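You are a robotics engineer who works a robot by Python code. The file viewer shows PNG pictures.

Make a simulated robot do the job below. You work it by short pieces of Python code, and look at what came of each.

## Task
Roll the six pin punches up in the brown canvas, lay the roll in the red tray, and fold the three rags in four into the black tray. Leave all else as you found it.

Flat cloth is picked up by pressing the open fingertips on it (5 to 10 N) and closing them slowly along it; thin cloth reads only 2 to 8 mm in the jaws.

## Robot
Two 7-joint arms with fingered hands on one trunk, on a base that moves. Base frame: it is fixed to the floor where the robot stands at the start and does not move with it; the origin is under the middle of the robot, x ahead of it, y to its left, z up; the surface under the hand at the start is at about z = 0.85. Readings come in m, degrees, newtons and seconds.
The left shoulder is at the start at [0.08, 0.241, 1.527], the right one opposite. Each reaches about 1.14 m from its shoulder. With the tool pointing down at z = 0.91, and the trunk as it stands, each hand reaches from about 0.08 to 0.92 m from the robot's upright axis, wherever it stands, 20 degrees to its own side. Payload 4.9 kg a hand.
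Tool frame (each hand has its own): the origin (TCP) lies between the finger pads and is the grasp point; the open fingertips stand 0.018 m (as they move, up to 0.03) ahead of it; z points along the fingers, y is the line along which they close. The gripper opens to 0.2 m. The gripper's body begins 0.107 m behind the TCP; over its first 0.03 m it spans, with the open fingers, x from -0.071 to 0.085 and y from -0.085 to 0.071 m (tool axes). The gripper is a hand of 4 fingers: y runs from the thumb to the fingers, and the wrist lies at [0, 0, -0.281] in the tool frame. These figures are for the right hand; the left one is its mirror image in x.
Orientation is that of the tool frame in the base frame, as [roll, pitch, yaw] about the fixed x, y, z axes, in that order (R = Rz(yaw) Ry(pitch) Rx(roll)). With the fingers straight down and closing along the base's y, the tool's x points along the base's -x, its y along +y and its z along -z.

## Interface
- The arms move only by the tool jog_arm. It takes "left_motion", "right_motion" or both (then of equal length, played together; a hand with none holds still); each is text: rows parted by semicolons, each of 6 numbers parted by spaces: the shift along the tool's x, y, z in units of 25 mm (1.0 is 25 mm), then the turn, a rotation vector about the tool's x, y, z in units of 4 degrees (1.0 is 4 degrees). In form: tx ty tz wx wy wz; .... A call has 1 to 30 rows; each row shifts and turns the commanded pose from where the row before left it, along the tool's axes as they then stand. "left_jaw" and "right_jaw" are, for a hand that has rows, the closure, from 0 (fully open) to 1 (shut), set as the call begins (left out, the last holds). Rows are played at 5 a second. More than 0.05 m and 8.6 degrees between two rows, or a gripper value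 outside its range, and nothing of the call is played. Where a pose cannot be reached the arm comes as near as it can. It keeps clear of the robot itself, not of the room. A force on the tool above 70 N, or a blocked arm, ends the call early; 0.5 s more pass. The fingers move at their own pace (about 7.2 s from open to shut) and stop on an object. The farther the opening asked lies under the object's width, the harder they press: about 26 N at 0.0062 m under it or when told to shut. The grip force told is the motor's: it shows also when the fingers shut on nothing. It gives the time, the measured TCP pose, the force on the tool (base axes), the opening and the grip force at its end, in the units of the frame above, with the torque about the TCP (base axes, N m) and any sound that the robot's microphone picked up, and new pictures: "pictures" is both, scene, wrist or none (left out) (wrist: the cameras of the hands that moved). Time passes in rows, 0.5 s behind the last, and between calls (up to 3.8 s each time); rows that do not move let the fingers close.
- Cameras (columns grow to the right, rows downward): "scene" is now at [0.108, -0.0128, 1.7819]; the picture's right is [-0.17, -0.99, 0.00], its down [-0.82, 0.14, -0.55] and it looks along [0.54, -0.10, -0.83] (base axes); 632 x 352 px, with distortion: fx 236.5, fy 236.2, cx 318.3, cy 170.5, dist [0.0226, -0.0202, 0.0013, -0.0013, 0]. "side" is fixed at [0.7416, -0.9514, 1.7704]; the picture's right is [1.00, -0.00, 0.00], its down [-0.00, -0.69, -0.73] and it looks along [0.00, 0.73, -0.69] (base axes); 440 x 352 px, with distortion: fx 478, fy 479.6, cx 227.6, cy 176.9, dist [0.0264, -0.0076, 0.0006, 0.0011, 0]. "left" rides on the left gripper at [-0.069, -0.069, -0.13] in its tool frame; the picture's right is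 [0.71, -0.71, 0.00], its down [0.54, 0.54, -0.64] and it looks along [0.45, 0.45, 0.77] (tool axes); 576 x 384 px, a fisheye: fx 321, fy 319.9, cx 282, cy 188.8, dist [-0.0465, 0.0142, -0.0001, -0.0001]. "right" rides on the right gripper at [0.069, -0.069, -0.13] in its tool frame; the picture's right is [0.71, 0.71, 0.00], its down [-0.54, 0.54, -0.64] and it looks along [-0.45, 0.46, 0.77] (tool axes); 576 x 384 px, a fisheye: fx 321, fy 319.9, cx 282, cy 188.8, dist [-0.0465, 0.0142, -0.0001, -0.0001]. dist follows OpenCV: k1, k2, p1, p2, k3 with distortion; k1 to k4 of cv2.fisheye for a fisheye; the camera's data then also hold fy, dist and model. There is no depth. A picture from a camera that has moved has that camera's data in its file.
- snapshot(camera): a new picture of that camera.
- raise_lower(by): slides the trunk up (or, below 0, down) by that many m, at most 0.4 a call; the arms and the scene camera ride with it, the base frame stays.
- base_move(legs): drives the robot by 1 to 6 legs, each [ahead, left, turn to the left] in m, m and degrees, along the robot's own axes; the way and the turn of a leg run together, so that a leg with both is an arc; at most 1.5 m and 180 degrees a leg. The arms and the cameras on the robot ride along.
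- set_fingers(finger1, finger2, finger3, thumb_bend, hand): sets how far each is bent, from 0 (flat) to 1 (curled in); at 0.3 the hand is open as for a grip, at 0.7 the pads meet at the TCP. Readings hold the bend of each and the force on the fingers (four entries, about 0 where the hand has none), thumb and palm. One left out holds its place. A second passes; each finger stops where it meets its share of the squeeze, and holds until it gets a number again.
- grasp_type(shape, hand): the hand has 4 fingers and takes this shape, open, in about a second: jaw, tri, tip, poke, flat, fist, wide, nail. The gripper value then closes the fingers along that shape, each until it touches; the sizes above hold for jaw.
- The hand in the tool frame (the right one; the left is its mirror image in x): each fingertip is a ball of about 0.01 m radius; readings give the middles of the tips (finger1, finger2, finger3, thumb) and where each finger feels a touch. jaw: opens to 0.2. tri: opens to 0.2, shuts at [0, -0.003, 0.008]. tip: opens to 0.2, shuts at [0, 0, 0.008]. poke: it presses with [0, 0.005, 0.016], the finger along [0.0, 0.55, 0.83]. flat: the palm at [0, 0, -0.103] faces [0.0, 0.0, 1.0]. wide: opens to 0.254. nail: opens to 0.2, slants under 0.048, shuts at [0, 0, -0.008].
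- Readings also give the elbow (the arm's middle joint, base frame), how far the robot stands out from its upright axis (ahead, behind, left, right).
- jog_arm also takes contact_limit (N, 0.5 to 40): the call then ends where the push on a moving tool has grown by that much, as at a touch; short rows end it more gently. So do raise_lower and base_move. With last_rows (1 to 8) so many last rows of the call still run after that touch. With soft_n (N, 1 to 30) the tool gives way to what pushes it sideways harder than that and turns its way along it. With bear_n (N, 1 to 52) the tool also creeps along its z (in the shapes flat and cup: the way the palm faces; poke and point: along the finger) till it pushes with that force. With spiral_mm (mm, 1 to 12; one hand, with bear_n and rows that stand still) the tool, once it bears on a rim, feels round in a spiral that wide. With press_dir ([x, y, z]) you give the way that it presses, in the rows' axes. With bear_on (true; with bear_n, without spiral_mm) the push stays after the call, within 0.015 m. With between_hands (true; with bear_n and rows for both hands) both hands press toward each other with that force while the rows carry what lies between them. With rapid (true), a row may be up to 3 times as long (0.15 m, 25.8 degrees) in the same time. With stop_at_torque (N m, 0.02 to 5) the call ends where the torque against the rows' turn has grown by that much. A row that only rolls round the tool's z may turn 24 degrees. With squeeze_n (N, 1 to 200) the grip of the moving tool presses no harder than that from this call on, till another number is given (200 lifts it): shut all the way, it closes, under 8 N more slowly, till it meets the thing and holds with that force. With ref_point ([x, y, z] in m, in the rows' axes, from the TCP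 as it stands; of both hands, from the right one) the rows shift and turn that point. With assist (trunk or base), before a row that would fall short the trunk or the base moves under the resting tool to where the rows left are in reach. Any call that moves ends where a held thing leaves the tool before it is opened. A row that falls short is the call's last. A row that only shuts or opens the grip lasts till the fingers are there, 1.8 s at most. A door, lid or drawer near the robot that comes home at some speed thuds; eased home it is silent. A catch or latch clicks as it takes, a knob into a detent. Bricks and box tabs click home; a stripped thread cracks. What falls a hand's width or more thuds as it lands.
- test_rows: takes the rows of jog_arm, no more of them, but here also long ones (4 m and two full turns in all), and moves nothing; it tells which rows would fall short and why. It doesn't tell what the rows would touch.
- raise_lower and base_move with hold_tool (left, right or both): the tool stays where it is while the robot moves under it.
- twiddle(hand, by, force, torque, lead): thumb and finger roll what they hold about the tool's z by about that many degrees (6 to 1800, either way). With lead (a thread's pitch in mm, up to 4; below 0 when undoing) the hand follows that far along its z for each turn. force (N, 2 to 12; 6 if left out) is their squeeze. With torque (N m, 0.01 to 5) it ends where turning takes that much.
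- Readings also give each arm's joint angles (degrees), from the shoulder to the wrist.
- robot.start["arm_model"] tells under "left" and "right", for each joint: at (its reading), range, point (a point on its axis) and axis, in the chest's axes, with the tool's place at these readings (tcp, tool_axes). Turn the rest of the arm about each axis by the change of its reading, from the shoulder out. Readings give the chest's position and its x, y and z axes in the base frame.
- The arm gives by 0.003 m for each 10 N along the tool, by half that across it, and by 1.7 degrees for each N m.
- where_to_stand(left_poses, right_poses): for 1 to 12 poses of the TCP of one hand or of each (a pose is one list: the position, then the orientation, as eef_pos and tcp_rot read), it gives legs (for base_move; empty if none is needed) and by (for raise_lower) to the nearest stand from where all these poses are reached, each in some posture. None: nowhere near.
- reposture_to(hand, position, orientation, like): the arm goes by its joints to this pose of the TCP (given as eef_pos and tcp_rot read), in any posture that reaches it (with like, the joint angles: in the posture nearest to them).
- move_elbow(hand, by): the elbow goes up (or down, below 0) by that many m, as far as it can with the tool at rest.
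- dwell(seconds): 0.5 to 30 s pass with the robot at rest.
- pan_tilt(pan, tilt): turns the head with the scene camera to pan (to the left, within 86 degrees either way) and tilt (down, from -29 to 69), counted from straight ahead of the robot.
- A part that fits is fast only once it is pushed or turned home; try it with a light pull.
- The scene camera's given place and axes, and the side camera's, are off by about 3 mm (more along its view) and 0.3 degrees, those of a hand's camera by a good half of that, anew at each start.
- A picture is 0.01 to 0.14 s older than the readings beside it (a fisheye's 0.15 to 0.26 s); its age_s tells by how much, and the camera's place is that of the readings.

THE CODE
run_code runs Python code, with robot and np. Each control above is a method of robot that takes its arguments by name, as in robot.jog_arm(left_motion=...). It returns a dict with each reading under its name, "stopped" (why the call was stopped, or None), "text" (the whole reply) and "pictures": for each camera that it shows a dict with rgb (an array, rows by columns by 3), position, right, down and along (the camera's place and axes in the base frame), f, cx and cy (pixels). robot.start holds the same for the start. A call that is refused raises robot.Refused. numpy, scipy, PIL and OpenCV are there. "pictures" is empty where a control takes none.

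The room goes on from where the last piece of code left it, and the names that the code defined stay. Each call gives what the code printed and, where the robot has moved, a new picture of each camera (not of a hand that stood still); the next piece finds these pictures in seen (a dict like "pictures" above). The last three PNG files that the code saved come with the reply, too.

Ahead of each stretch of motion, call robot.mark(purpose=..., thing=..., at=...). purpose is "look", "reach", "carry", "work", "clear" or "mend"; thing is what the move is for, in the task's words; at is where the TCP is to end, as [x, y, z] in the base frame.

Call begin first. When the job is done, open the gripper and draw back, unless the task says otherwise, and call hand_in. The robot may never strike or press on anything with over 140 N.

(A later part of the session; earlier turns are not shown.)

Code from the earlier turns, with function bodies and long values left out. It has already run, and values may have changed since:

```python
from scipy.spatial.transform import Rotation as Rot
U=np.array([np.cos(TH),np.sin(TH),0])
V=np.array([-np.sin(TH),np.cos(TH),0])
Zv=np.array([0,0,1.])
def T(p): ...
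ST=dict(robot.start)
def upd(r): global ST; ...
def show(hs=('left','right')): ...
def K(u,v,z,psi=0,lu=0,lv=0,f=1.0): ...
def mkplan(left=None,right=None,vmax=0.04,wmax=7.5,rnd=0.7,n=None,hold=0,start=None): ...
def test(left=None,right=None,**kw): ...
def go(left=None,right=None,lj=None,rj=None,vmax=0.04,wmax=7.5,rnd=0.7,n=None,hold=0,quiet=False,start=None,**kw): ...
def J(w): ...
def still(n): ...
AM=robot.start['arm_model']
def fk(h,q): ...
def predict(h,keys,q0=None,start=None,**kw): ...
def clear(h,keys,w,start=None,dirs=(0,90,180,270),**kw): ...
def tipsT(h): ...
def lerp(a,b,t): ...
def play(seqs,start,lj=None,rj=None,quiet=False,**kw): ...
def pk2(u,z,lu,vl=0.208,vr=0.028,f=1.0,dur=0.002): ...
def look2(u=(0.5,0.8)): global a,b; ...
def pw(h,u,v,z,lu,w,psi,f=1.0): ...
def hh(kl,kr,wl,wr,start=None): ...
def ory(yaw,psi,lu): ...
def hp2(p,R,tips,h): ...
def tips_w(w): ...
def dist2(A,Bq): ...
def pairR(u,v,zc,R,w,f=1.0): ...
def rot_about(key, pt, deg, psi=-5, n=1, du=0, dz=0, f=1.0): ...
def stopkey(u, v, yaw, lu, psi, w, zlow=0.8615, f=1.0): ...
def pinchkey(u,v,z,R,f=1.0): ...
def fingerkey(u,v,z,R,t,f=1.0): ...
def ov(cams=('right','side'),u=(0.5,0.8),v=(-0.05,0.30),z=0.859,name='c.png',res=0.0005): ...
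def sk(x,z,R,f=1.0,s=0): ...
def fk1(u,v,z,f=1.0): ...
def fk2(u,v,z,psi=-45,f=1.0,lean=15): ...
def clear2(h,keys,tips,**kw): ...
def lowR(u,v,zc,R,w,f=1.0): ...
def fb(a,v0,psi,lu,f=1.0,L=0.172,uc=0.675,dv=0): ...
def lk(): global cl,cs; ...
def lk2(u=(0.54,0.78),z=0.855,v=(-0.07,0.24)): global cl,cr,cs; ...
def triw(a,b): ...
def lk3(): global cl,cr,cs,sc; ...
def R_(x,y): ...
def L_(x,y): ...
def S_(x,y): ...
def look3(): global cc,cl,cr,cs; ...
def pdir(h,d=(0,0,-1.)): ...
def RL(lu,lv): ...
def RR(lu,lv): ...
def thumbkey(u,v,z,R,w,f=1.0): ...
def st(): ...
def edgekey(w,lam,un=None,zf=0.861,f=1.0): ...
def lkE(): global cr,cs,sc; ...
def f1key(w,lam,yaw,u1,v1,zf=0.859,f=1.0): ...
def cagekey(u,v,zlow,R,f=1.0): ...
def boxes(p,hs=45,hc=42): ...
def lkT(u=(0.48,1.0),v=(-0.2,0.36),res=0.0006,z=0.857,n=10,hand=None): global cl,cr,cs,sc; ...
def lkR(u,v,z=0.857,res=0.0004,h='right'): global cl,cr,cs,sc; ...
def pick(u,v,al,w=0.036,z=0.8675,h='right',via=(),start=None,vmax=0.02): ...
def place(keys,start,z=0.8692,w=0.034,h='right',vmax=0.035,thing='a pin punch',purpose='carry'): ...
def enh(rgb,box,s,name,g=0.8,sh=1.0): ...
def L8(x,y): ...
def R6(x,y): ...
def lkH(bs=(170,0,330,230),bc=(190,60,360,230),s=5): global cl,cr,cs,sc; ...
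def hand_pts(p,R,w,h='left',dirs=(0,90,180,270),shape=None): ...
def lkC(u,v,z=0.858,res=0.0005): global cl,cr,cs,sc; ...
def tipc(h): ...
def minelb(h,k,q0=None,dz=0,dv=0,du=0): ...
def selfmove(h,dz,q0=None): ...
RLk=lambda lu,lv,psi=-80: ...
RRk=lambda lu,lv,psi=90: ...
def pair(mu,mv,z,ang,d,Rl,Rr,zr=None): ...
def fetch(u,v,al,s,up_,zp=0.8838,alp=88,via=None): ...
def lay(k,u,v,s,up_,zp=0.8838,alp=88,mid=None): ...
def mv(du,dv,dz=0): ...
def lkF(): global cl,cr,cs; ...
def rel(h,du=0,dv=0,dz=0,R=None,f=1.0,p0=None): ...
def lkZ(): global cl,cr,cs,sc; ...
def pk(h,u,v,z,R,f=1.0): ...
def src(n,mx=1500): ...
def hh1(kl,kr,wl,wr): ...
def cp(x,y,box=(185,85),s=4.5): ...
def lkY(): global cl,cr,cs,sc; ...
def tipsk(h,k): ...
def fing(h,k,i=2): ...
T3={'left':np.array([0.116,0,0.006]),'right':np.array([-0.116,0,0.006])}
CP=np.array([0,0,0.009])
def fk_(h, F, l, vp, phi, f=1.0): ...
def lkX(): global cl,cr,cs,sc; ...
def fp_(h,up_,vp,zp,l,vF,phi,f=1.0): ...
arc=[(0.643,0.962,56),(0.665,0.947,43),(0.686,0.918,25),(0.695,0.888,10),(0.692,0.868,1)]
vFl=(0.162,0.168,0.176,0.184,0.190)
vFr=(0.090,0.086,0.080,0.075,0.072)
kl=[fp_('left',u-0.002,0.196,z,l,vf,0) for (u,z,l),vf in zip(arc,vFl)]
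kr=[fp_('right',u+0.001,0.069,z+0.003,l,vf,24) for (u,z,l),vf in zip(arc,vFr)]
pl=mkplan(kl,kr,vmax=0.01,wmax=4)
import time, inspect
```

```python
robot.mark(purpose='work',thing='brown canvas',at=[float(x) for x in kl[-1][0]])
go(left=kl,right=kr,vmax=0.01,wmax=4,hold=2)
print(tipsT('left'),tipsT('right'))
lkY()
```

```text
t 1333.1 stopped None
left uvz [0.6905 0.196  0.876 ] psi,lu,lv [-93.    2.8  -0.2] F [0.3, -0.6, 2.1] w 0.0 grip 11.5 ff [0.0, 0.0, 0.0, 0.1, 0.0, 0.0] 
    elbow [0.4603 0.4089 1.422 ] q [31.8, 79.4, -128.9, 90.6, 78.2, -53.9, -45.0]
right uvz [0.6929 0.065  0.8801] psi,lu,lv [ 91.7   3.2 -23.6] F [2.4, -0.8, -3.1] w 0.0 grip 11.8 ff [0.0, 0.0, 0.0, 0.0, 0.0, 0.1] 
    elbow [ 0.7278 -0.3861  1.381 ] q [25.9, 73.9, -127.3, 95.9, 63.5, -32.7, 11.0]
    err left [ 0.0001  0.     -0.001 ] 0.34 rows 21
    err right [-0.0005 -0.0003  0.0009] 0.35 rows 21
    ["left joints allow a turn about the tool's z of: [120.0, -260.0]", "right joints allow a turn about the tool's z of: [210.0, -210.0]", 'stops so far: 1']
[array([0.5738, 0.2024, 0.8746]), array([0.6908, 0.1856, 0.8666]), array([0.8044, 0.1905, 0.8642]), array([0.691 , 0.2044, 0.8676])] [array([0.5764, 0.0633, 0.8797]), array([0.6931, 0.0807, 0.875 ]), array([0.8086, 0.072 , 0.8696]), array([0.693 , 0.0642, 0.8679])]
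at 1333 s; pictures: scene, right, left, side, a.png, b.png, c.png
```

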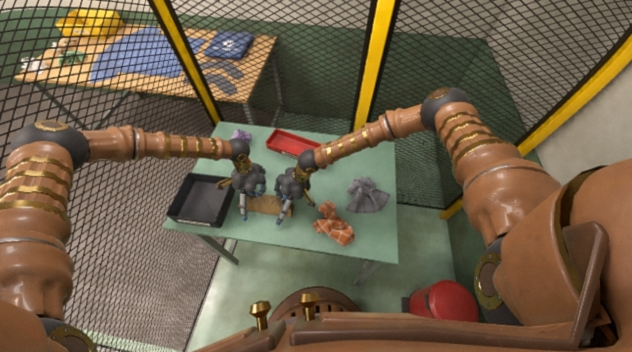

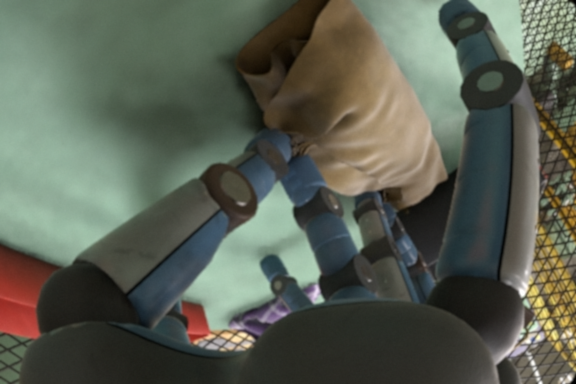

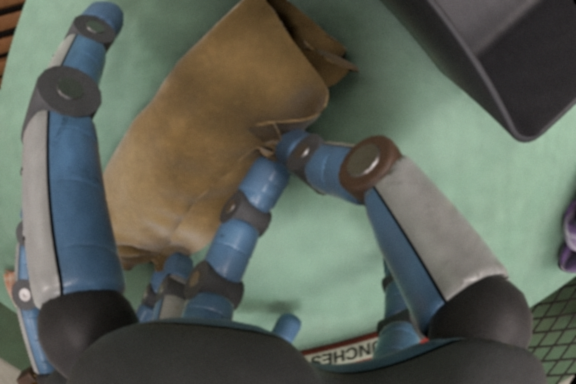

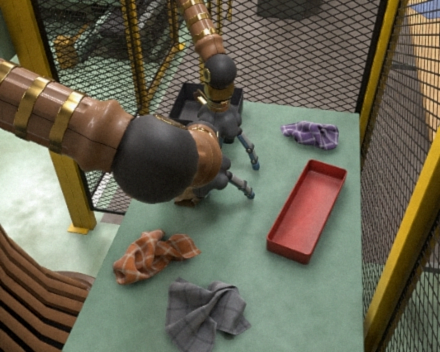

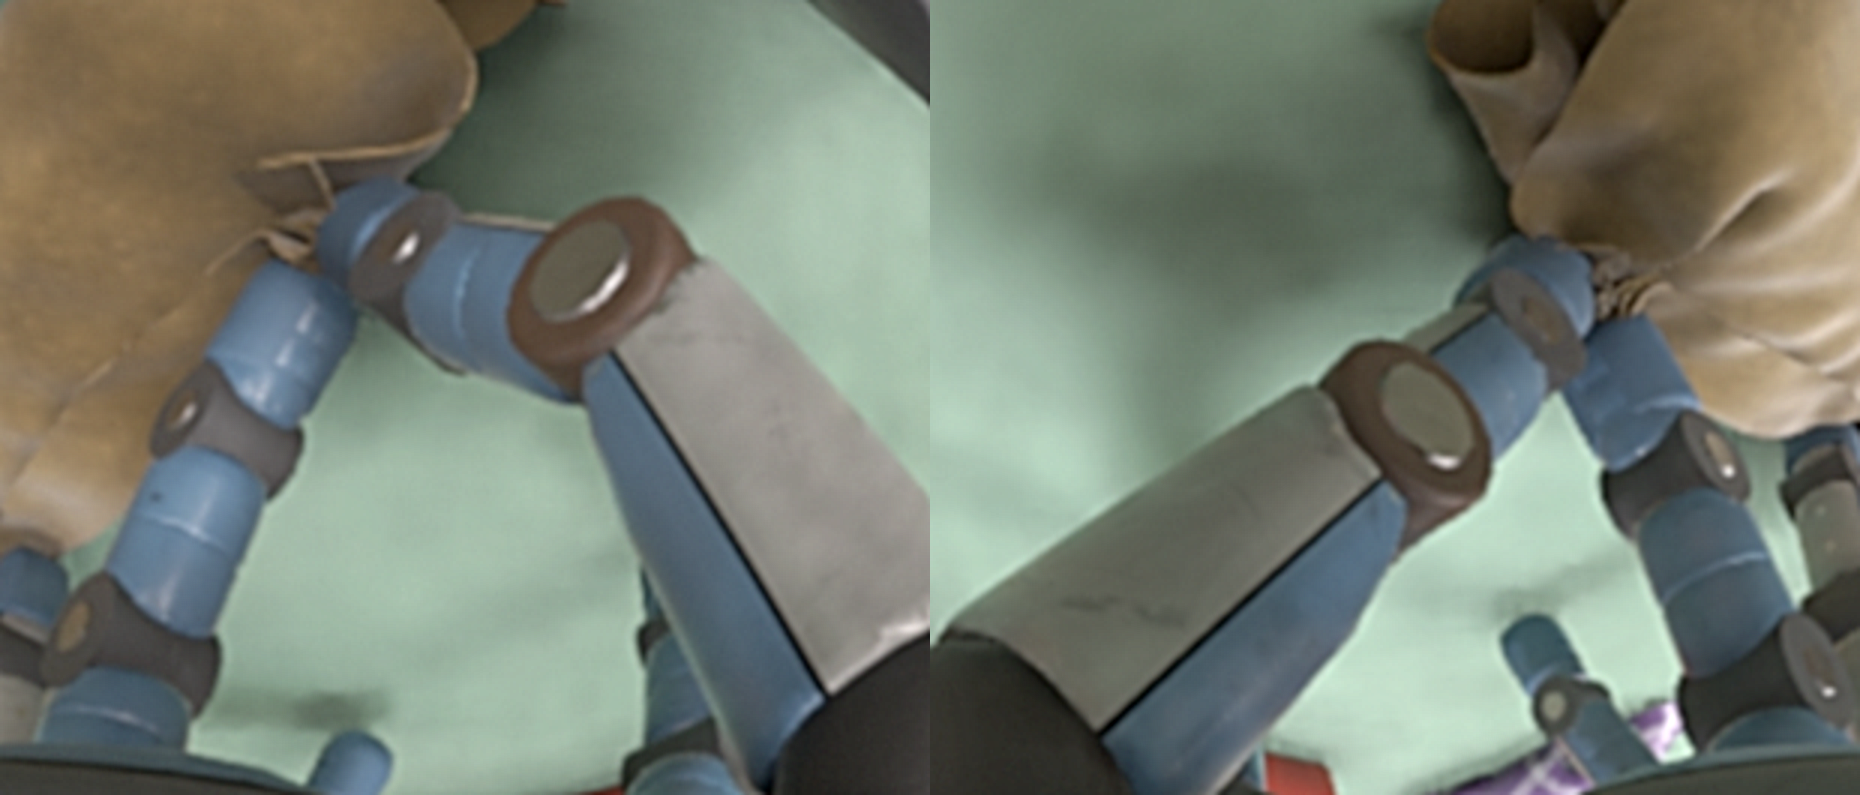

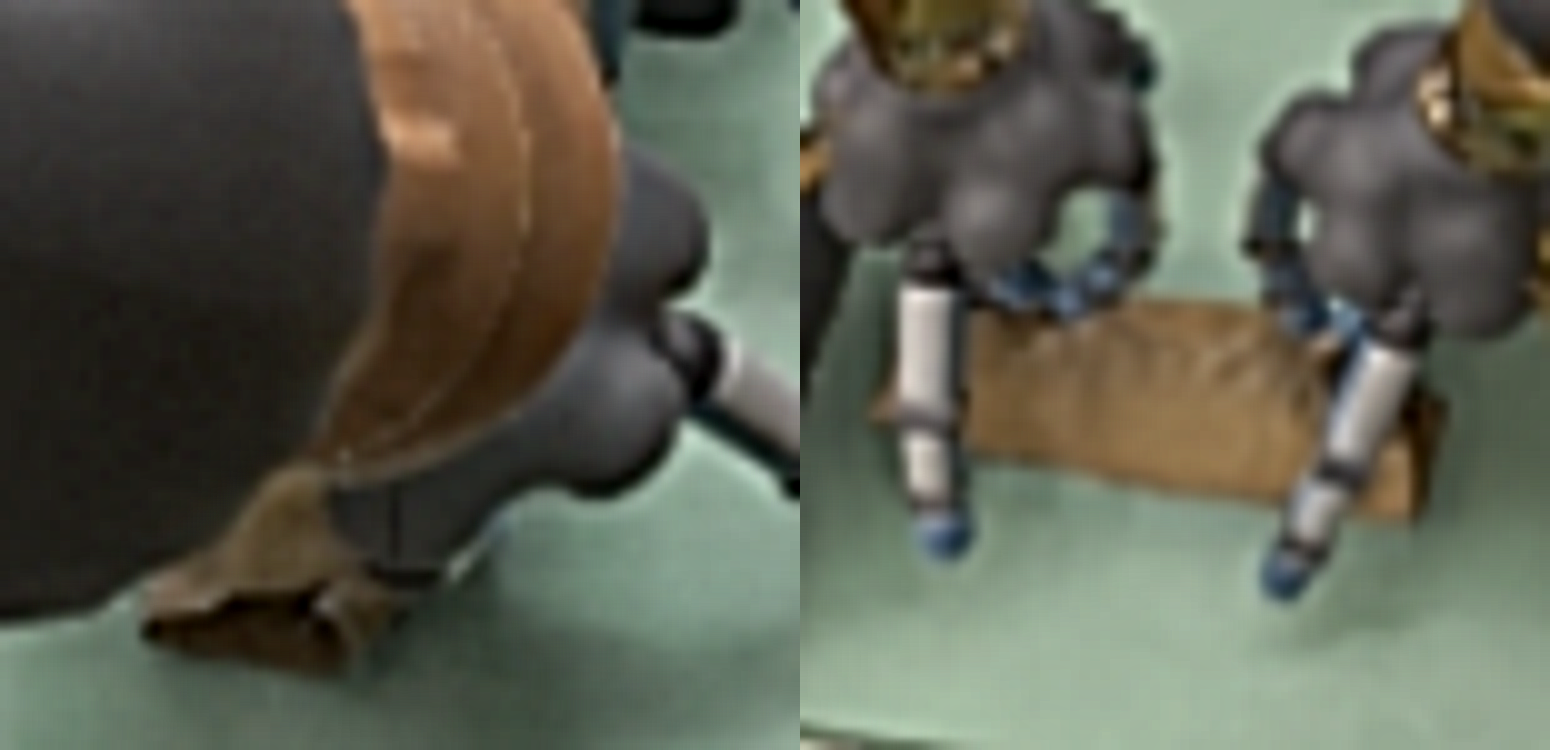

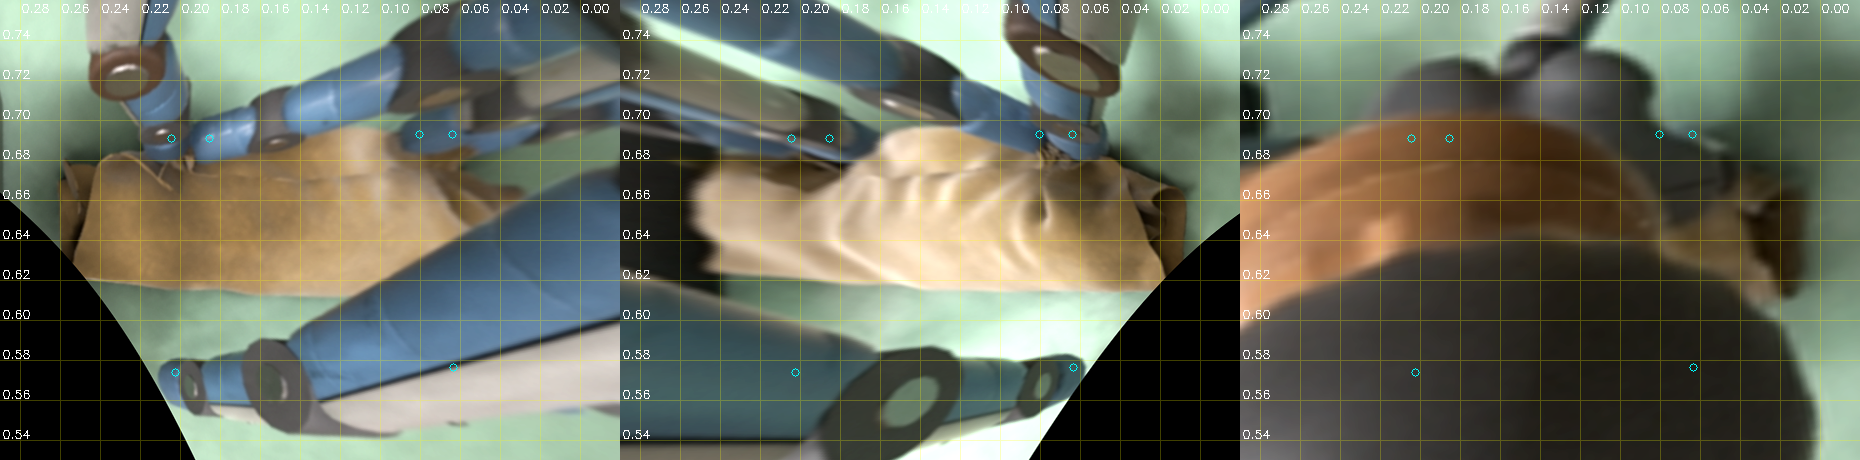

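```python
pl=rel('left',du=0.012,dz=0.035); pr=rel('right',du=0.012,dz=0.035)
robot.mark(purpose='clear',thing='brown canvas',at=[float(x) for x in pl[0]])
r=robot.jog_arm(left_motion=still(4),right_motion=still(4),left_jaw=J(0.022),right_jaw=J(0.022)); upd(r); show()
go(left=[pl],right=[pr],vmax=0.008,wmax=4,hold=1)
print(tipsT('left'),tipsT('right'))
lkY()
```

```text
t 1334.6 stopped None
left uvz [0.6906 0.1959 0.8761] psi,lu,lv [-93.    2.7  -0.2] F [1.1, -0.7, 2.1] w 0.0218 grip 0.0 ff [0.1, 0.0, 0.0, 0.1, 0.1, 0.1] 
    elbow [0.4603 0.4089 1.422 ] q [31.8, 79.4, -128.9, 90.6, 78.1, -53.9, -44.9]
right uvz [0.6929 0.065  0.88  ] psi,lu,lv [ 91.7   3.1 -23.6] F [2.6, -0.7, -3.6] w 0.0224 grip 0.1 ff [0.0, 0.0, 0.1, 0.0, 0.0, 0.0] 
    elbow [ 0.7278 -0.3861  1.381 ] q [25.9, 73.9, -127.3, 95.9, 63.5, -32.7, 11.1]
t 1336.6 stopped None
left uvz [0.7027 0.196  0.911 ] psi,lu,lv [-93.    2.8  -0.2] F [0.3, -0.7, 0.1] w 0.0215 grip 0.1 ff [0.1, 0.1, 0.0, 0.0, 0.0, 0.1] 
    elbow [0.4614 0.4142 1.442 ] q [32.2, 81.9, -126.5, 92.4, 80.2, -56.3, -45.5]
right uvz [0.705  0.0646 0.9149] psi,lu,lv [ 91.7   3.1 -23.6] F [1.6, -1.0, -2.0] w 0.0224 grip 0.0 ff [0.0, 0.0, 0.0, 0.1, 0.1, 0.0] 
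    elbow [ 0.7359 -0.3917  1.409 ] q [26.5, 77.6, -126.1, 98.4, 66.9, -33.6, 10.1]
    err left [ 0.0002 -0.      0.    ] 0.0 rows 8
    err right [ 0.0001 -0.0004 -0.0002] 0.1 rows 8
    ["left joints allow a turn about the tool's z of: [120.0, -260.0]", "right joints allow a turn about the tool's z of: [210.0, -210.0]", 'stops so far: 1']
[array([0.5575, 0.2037, 0.9314]), array([0.7014, 0.1752, 0.9018]), array([0.8463, 0.1884, 0.9158]), array([0.7037, 0.2176, 0.903 ])] [array([0.5615, 0.0548, 0.9312]), array([0.7044, 0.0873, 0.9152]), array([0.8513, 0.0654, 0.9217]), array([0.7048, 0.0478, 0.8999])]
at 1337 s; pictures: scene, right, left, side, a.png, b.png, c.png
```

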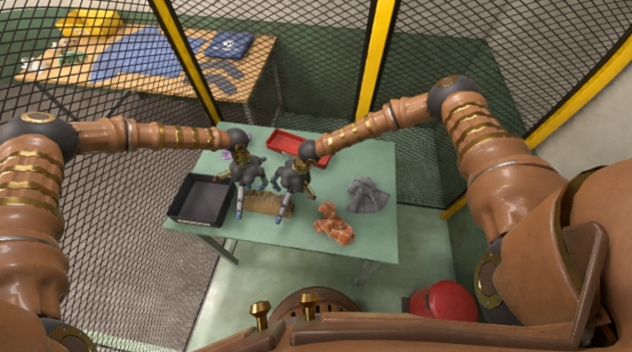

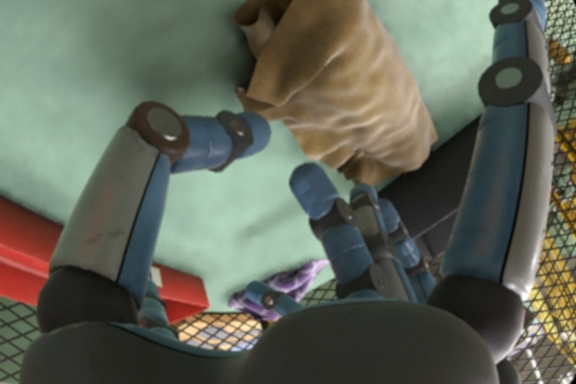

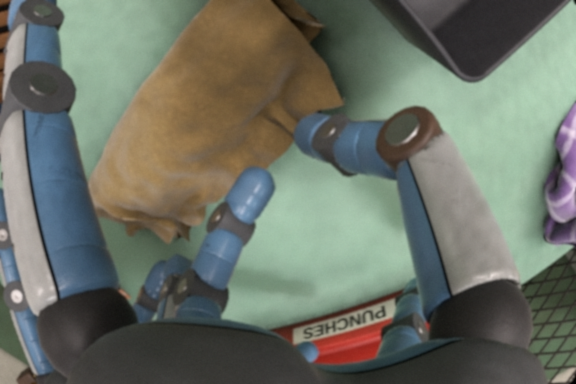

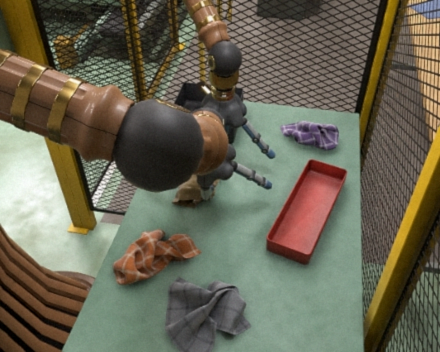

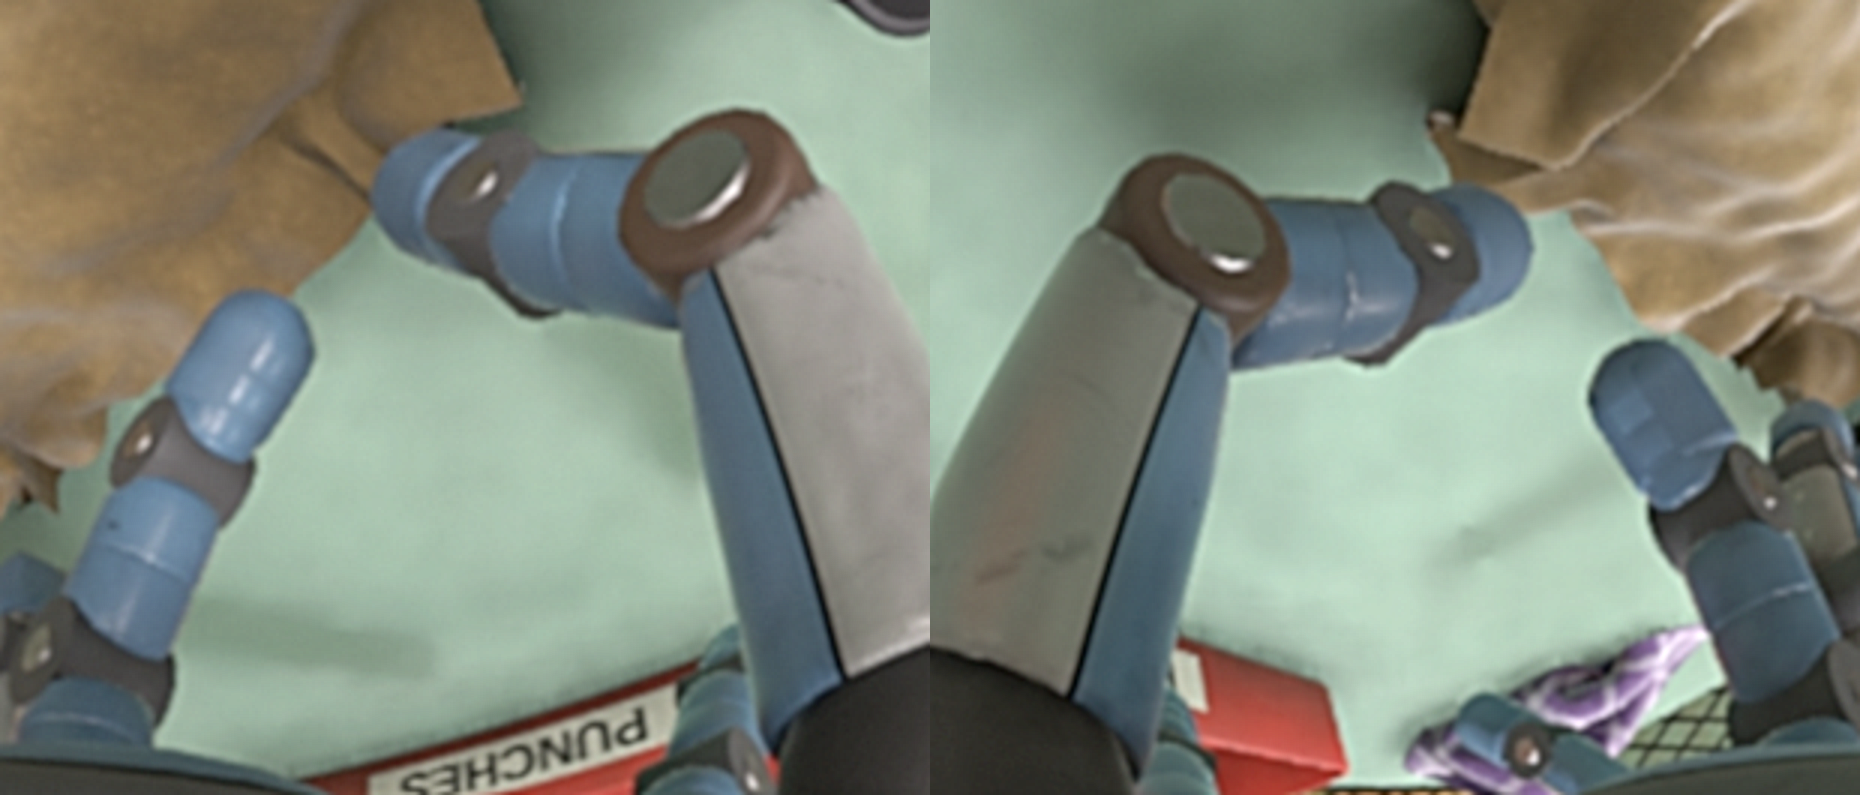

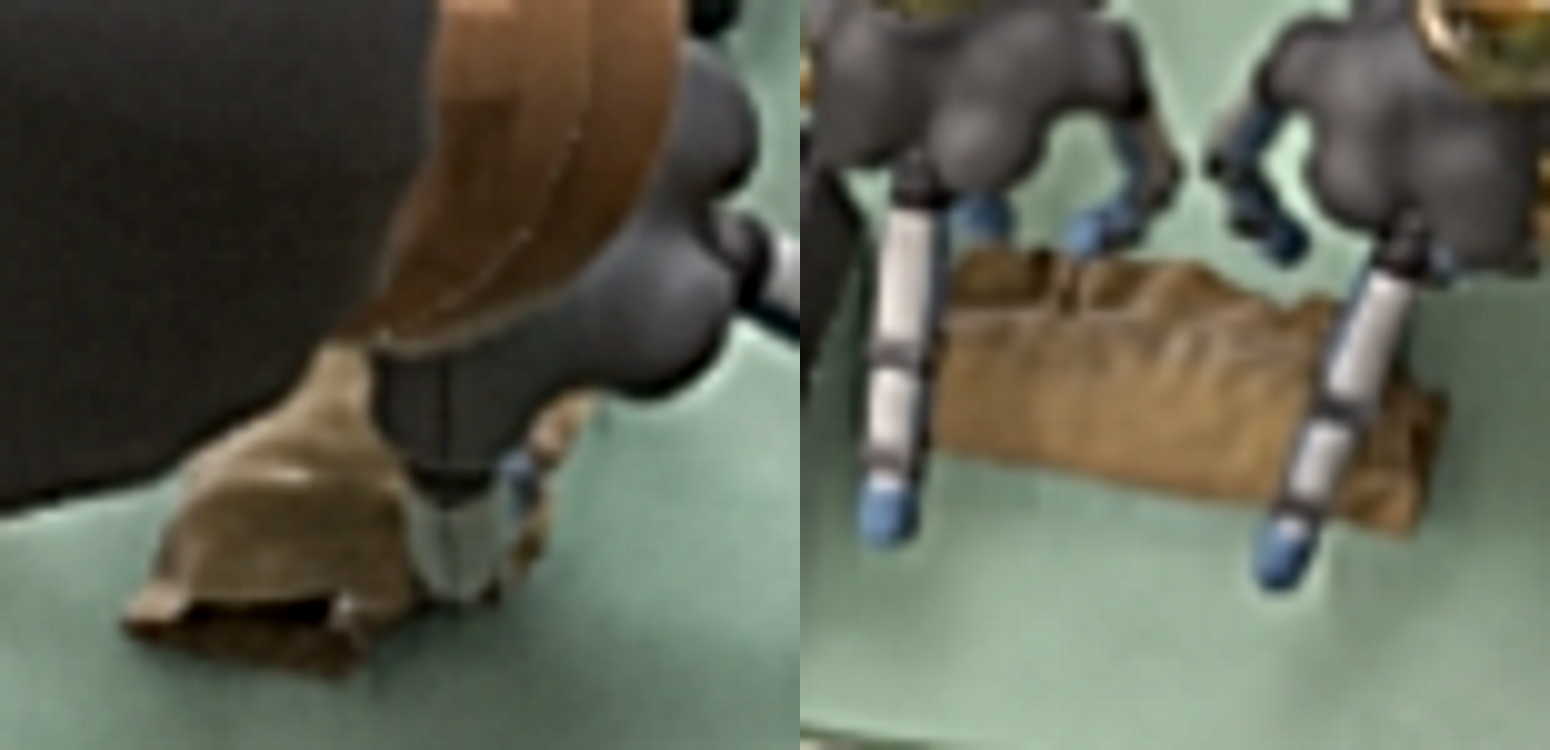

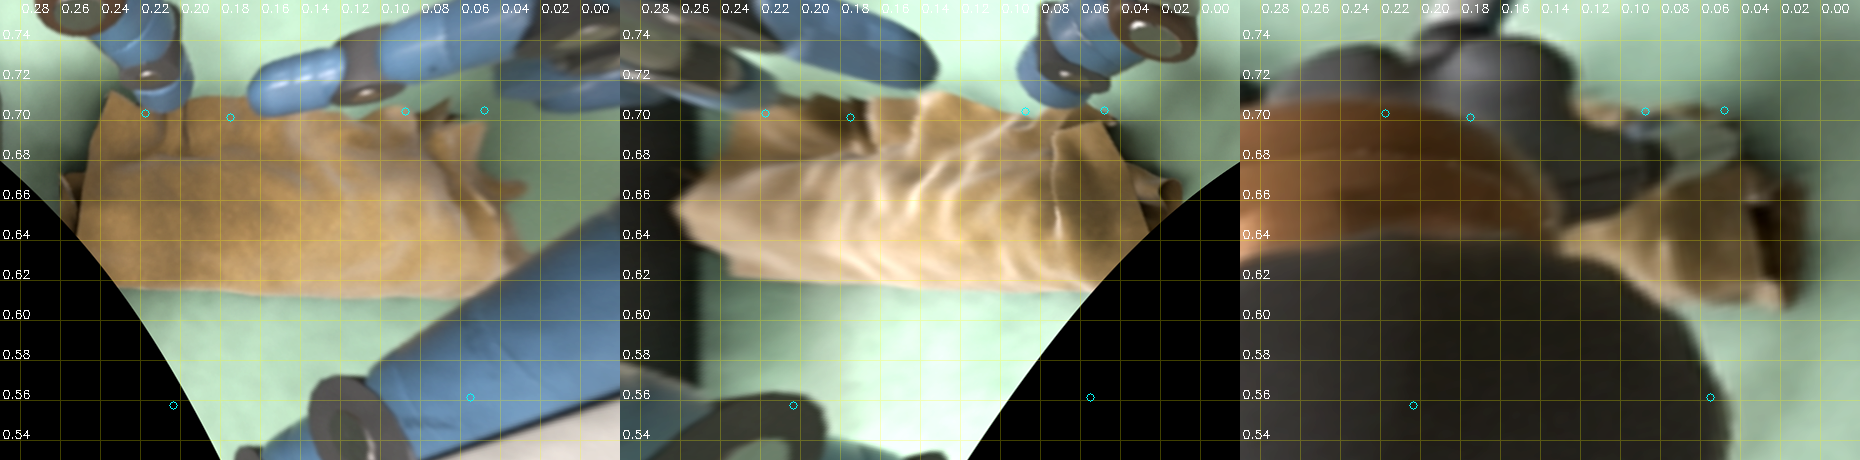

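```python
import linecache
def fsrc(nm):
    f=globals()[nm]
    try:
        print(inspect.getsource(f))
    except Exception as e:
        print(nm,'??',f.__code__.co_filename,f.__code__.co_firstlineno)
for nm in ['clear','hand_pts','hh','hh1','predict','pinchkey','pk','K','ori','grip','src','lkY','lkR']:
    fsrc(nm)
```

```text
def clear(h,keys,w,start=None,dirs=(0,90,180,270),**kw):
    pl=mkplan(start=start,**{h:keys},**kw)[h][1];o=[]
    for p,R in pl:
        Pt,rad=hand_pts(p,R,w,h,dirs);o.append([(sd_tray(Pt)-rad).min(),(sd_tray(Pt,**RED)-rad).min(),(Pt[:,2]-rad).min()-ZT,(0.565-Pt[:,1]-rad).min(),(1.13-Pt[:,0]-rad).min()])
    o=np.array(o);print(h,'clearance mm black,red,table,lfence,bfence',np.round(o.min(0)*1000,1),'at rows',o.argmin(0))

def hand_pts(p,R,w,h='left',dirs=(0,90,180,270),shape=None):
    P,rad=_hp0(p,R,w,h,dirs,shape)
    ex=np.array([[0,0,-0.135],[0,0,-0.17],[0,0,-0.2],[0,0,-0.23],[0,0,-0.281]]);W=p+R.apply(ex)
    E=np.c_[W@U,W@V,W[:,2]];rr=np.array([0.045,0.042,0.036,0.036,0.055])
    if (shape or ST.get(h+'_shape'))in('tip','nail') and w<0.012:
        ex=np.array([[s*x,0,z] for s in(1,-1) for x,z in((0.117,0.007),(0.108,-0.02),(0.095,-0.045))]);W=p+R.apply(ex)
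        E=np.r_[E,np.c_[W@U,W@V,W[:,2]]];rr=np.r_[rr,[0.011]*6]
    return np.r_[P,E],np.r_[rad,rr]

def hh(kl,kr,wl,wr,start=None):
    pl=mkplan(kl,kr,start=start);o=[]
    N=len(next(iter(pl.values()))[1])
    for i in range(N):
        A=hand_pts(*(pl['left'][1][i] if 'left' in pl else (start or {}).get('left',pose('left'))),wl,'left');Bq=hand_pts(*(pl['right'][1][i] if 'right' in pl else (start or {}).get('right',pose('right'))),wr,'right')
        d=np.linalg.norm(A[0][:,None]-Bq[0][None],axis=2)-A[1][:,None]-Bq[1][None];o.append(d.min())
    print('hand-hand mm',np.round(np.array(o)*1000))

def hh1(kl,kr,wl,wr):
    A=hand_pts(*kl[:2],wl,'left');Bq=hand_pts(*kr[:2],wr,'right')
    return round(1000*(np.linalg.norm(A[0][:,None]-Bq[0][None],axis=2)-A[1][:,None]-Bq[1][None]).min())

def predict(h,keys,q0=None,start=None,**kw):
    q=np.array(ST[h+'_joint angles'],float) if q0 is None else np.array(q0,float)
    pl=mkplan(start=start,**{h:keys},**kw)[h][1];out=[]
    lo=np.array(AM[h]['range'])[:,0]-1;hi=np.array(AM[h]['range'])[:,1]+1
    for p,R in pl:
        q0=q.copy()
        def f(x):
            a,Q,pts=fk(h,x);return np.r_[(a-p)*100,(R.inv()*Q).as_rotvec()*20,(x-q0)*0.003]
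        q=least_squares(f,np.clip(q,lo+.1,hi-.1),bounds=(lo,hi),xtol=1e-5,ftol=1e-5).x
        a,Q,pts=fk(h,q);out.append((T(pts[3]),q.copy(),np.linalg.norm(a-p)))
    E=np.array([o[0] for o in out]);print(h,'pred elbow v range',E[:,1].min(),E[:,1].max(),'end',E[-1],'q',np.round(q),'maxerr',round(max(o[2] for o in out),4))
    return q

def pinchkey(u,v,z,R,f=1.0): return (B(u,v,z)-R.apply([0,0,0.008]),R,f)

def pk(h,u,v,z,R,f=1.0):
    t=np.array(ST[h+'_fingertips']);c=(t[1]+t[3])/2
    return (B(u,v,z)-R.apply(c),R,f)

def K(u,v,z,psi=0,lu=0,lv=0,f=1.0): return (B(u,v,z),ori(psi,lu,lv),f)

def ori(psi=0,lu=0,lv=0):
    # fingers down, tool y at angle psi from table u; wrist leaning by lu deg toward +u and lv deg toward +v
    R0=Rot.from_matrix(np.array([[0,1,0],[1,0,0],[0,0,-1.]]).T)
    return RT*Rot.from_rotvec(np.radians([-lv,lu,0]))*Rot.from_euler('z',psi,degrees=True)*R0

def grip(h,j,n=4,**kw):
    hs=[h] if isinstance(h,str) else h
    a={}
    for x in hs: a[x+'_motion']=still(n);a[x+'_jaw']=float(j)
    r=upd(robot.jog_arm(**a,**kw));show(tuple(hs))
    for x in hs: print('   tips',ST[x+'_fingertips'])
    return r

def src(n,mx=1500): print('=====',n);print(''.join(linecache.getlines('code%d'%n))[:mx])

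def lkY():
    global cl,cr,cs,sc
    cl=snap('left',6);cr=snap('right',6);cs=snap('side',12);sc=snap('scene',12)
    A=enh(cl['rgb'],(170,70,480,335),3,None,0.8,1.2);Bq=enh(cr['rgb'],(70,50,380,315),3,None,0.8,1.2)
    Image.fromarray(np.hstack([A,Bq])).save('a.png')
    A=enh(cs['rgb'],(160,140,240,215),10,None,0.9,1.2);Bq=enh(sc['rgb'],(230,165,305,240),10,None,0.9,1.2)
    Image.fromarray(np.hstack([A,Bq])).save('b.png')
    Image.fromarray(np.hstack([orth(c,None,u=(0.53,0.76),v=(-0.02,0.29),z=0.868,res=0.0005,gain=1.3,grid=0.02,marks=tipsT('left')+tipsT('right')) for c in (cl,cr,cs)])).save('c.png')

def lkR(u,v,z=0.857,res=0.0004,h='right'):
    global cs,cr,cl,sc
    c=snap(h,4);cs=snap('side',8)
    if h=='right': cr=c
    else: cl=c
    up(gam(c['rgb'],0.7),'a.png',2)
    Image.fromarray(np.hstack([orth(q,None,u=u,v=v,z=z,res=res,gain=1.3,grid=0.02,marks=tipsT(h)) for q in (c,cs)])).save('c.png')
at 1337 s; pictures: none, as the robot has not moved
```

```python
kl=[K(0.690,0.204,0.955,-112,1,0),K(0.662,0.228,0.968,-148,0,0),K(0.648,0.238,0.958,-165,0,0)]
kr=[K(0.690,0.050,0.935,70,1,-17),K(0.662,0.036,0.945,35,0,-8),K(0.646,0.034,0.935,15,0,-3)]
hh(kl,kr,0.065,0.065); clear('left',kl,0.065); clear('right',kr,0.065)
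ql=predict('left',kl); qr=predict('right',kr); test(left=kl,right=kr)
s={'left':kl[-1][:2],'right':kr[-1][:2]}
dl=[K(0.648,0.238,0.868,-165,0,0)];dr=[K(0.646,0.036,0.868,15,0,-3)]
hh(dl,dr,0.065,0.065,start=s); clear('left',dl,0.065,start=s); ql=predict('left',dl,q0=ql,start=s); qr=predict('right',dr,q0=qr,start=s)
print(hh1(dl[0],dr[0],0,0))
# in tray
a=np.radians(15.7);ax=np.array([np.sin(a),np.cos(a)]);c=np.array([0.961,0.052])
s={'left':dl[-1][:2],'right':dr[-1][:2]}
for sp,ln in((0.18,6),(0.17,8)):
    l=c+ax*sp/2;r_=c-ax*sp/2
    el=K(*l,0.888,-165-15.7,ln*ax[0],ln*ax[1]);er=K(*r_,0.888,15-15.7,-ln*ax[0],-ln*ax[1])
    ml=K(*l,0.96,-165-15.7,ln*ax[0],ln*ax[1]);mr=K(*r_,0.96,15-15.7,-ln*ax[0],-ln*ax[1])
    k1=[K(0.648,0.228,0.96,-165,0,8),ml,el];k2=[K(0.646,0.046,0.96,15,0,-8),mr,er]
    print(sp,hh1(el,er,0,0),hh1(el,er,0.03,0.03)); clear('left',k1,0.0,start=s);clear('right',k2,0.0,start=s);clear('left',k1,0.03,start=s);clear('right',k2,0.03,start=s)
    predict('left',k1,q0=ql,start=s);predict('right',k2,q0=qr,start=s)
```

```text
hand-hand mm [-14.   1.  19.  37.  56.  49.  39.  30.  20.  14.  17.  26.  30.]
left clearance mm black,red,table,lfence,bfence [ 14.5  83.   47.4 175.5 272.8] at rows [ 0  0  0 11  0]
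right clearance mm black,red,table,lfence,bfence [108.8  48.5  31.8 380.3 269.8] at rows [12  0  0 12  0]
left pred elbow v range 0.4152 0.4553 end [0.4277 0.4553 1.5152] q [  39.   92. -132.  105.   79.  -49. -113.] maxerr 0.0
right pred elbow v range -0.3922 -0.3634 end [ 0.7193 -0.3634  1.3578] q [  24.   70. -115.  103.   62.  -70.   92.] maxerr 0.0
13 rows: every row is in reach
left fingertips at the last pose, as now bent (base frame): [[0.668, 0.264, 0.971], [0.659, 0.116, 0.949], [0.691, -0.024, 0.969], [0.701, 0.12, 0.95]]
right fingertips at the last pose, as now bent (base frame): [[0.63, 0.061, 0.954], [0.663, -0.08, 0.927], [0.654, -0.228, 0.94], [0.621, -0.083, 0.927]]
hand-hand mm [30. 29. 29. 28.]
left clearance mm black,red,table,lfence,bfence [ 19.1 209.6  -1.5 175.5 396.7] at rows [3 3 3 0 0]
left pred elbow v range 0.4374 0.4531 end [0.4379 0.4374 1.4458] q [  36.   83. -136.   96.   74.  -46. -114.] maxerr 0.0
right pred elbow v range -0.3616 -0.3507 end [ 0.703  -0.3507  1.323 ] q [  22.   65. -118.   96.   59.  -65.   90.] maxerr 0.0
29
0.18 11 11
left clearance mm black,red,table,lfence,bfence [  6.4  11.6   7.2 176.8  49.1] at rows [ 5 14 14  0 14]
right clearance mm black,red,table,lfence,bfence [ 99.7  11.6   5.4 373.4 123.1] at rows [ 1 13  0  2 13]
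left clearance mm black,red,table,lfence,bfence [ 21.4  -4.1  12.4 176.8  49.1] at rows [ 5 14  0  0 14]
right clearance mm black,red,table,lfence,bfence [ 99.7  -4.1  11.9 373.4 115.5] at rows [ 1 13  0  2 13]
left pred elbow v range 0.1598 0.4647 end [0.5606 0.1598 1.3459] q [  -4.   66.  -96.   20.   90.  -60. -173.] maxerr 0.0208
right pred elbow v range -0.4139 -0.3557 end [ 0.7139 -0.3698  1.3456] q [  25.   67. -106.   62.   78.  -60.   61.] maxerr 0.0
0.17 3 5
left clearance mm black,red,table,lfence,bfence [  5.2  11.3   3.3 176.8  49.3] at rows [ 5 14 14  0 14]
right clearance mm black,red,table,lfence,bfence [ 99.7  11.3   3.3 373.3 122.7] at rows [ 1 13 13  2 13]
left clearance mm black,red,table,lfence,bfence [ 19.9  -4.2  12.4 176.8  49.3] at rows [ 5 14  0  0 14]
right clearance mm black,red,table,lfence,bfence [ 99.7  -4.2  11.9 373.3 114.6] at rows [ 1 13  0  2 13]
left pred elbow v range 0.1649 0.4647 end [0.5594 0.1649 1.3451] q [  -3.   66.  -94.   21.   90.  -60. -173.] maxerr 0.0216
right pred elbow v range -0.4169 -0.3557 end [ 0.7126 -0.3751  1.343 ] q [  26.   67. -106.   63.   77.  -58.   61.] maxerr 0.0
at 1337 s; pictures: scene, side
```

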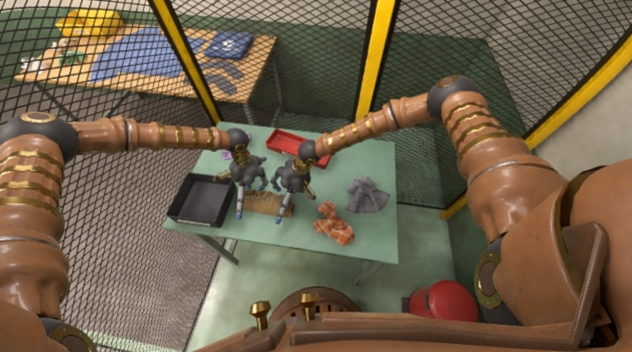

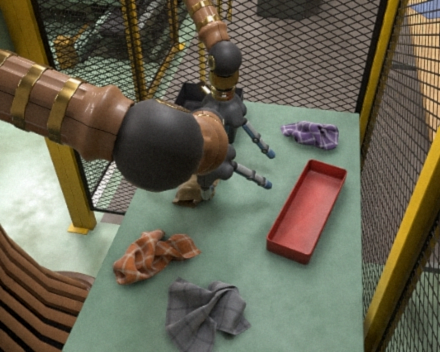

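```python
def tilt(R,axis_uv,deg):
    d=axis_uv[0]*U+axis_uv[1]*V; d/=np.linalg.norm(d)
    return Rot.from_rotvec(np.cross(Zv,d)*np.radians(deg))*R
for sp,ln,yw in((0.17,8,60),(0.17,5,70),(0.165,10,75)):
    l=c+ax*sp/2;r_=c-ax*sp/2
    pL=-180-15.7+yw;pR=-15.7+yw
    d=np.array([np.cos(np.radians(pR)),np.sin(np.radians(pR))])
    el=K(*l,0.888,pL,ln*d[0],ln*d[1]);er=K(*r_,0.888,pR,-ln*d[0],-ln*d[1])
    ml=K(*l,0.96,pL,ln*d[0],ln*d[1]);mr=K(*r_,0.96,pR,-ln*d[0],-ln*d[1])
    k1=[K(0.648,0.232,0.96,-165,0,0),ml,el];k2=[K(0.646,0.042,0.96,15,0,-3),mr,er]
    print(sp,yw,hh1(el,er,0,0),hh1(el,er,0.03,0.03)); hh(k1,k2,0,0,start=s);clear('left',k1,0.0,start=s);clear('right',k2,0.0,start=s);clear('left',k1,0.03,start=s);clear('right',k2,0.03,start=s)
    predict('left',k1,q0=ql,start=s);predict('right',k2,q0=qr,start=s)
    print(robot.where_to_stand(left_poses=[list(el[0])+list(el[1].as_euler('xyz',degrees=True))],right_poses=[list(er[0])+list(er[1].as_euler('xyz',degrees=True))])['text'][:300])
print(T(fk('left',np.array(ST['left_joint angles']))[2][1]), AM['left']['range'])
```

```text
0.17 60 70 64
hand-hand mm [27. 24. 19. 16. 17. 22. 30. 37. 46. 56. 65. 73. 71. 70. 70.]
left clearance mm black,red,table,lfence,bfence [ 20.4  21.8  12.6 176.4  32.2] at rows [ 6 14  0  0 14]
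right clearance mm black,red,table,lfence,bfence [100.   21.8   6.9 375.3  80.8] at rows [ 1 13  0  2 13]
left clearance mm black,red,table,lfence,bfence [ 22.2  11.9  12.6 176.4  32.2] at rows [ 0 14  0  0 14]
right clearance mm black,red,table,lfence,bfence [100.   11.9  12.  375.3  80.8] at rows [ 1 13  0  2 13]
left pred elbow v range 0.1276 0.4485 end [0.5645 0.1276 1.3466] q [  -8.   68. -110.   11.  110.  -61. -136.] maxerr 0.0261
right pred elbow v range -0.3969 -0.3523 end [ 0.7225 -0.3687  1.3658] q [  25.   71. -113.   65.   77.  -55.   23.] maxerr 0.0
legs: [[0.15, 0.0, 0.0], [0.0, 0.0, -15.0]]
by: -0.2
0.17 70 52 42
hand-hand mm [27. 24. 19. 16. 18. 26. 35. 45. 56. 67. 62. 56. 53. 52. 52.]
left clearance mm black,red,table,lfence,bfence [ 18.8  22.   12.6 176.4  16.3] at rows [ 6 14  0  0 14]
right clearance mm black,red,table,lfence,bfence [100.   22.    6.9 375.4  63.6] at rows [ 1 13  0  2 13]
left clearance mm black,red,table,lfence,bfence [ 22.2  10.4  12.6 176.4  16.3] at rows [ 0 14  0  0 14]
right clearance mm black,red,table,lfence,bfence [100.   10.4  12.  375.4  63.6] at rows [ 1 13  0  2 13]
left pred elbow v range 0.1248 0.4486 end [0.5643 0.1248 1.3457] q [  -9.   67. -109.   11.  108.  -60. -125.] maxerr 0.0213
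right pred elbow v range -0.3895 -0.3523 end [ 0.7221 -0.3541  1.3648] q [  23.   70. -111.   62.   81.  -57.    9.] maxerr 0.0
legs: [[0.15, 0.0, 0.0], [0.0, 0.0, -15.0]]
by: -0.1
0.165 75 48 36
hand-hand mm [27. 24. 19. 16. 19. 29. 40. 53. 66. 74. 62. 53. 49. 48. 48.]
left clearance mm black,red,table,lfence,bfence [ 17.5  17.8  12.6 176.4   9.5] at rows [ 6 14  0  0 14]
right clearance mm black,red,table,lfence,bfence [100.   17.8   6.9 375.5  56.4] at rows [ 1 13  0  2 13]
left clearance mm black,red,table,lfence,bfence [ 22.2   7.4  12.6 176.4   9.5] at rows [ 0 14  0  0 14]
right clearance mm black,red,table,lfence,bfence [100.    7.4  12.  375.5  56.4] at rows [ 1 13  0  2 13]
left pred elbow v range 0.1331 0.4486 end [0.5637 0.1331 1.3457] q [  -8.   67. -108.   11.  112.  -61. -123.] maxerr 0.0254
right pred elbow v range -0.4037 -0.3523 end [ 0.7225 -0.3771  1.3667] q [  26.   71. -113.   66.   79.  -52.    6.] maxerr 0.0
legs: [[0.15, 0.0, 0.0], [0.0, 0.0, -15.0]]
by: -0.1
[0.1552 0.0985 1.5293] [[-107.0, 107.0], [-66.0, 124.0], [-147.0, 147.0], [2.0, 147.0], [-164.0, 164.0], [-115.0, 115.0], [-172.0, 172.0]]
at 1337 s; pictures: scene, side
```

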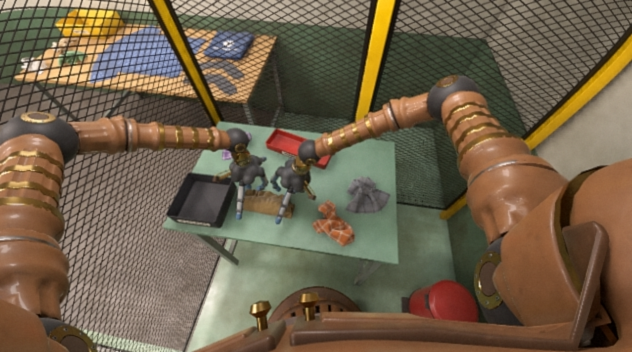

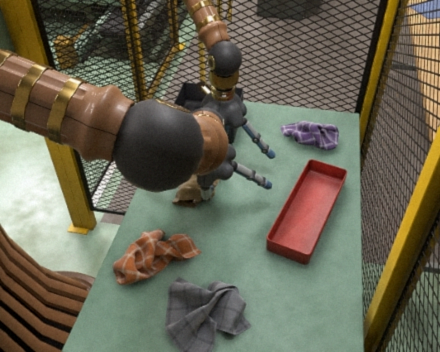

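```python
kl=[K(0.692,0.210,0.950,-108,1,0),K(0.666,0.230,0.958,-140,0,0),K(0.648,0.238,0.948,-163,0,0)]
kr=[K(0.692,0.040,0.932,74,1,-19),K(0.664,0.030,0.940,42,0,-9),K(0.646,0.032,0.932,15,0,-3)]
hh(kl,kr,0.05,0.05); clear('left',kl,0.065); clear('right',kr,0.065)
robot.mark(purpose='reach',thing='canvas roll',at=[float(x) for x in kl[-1][0]])
r=upd(robot.move_elbow(hand='left',by=-0.08)); show(('left',))
predict('left',kl)
```

```text
hand-hand mm [-6. 11. 33. 52. 69. 68. 58. 49. 38. 29. 25. 26. 29.]
left clearance mm black,red,table,lfence,bfence [ 13.5  83.6  47.9 176.9 272.8] at rows [ 0  0  0 11  0]
right clearance mm black,red,table,lfence,bfence [110.   48.3  31.9 382.3 269.9] at rows [12  0  0 12  0]
t 1338.0 stopped None
left uvz [0.7024 0.196  0.9109] psi,lu,lv [-93.    2.9  -0.1] F [0.6, -0.4, -0.4] w 0.0215 grip 0.1 ff [0.0, 0.1, 0.0, 0.0, 0.0, 0.0] 
    elbow [0.4145 0.426  1.368 ] q [38.8, 71.1, -114.9, 92.3, 70.2, -69.4, -49.6]
left pred elbow v range 0.4289 0.4754 end [0.3845 0.4754 1.4441] q [  45.   82. -123.  104.   72.  -60. -115.] maxerr 0.0
at 1338 s; pictures: scene, side
```

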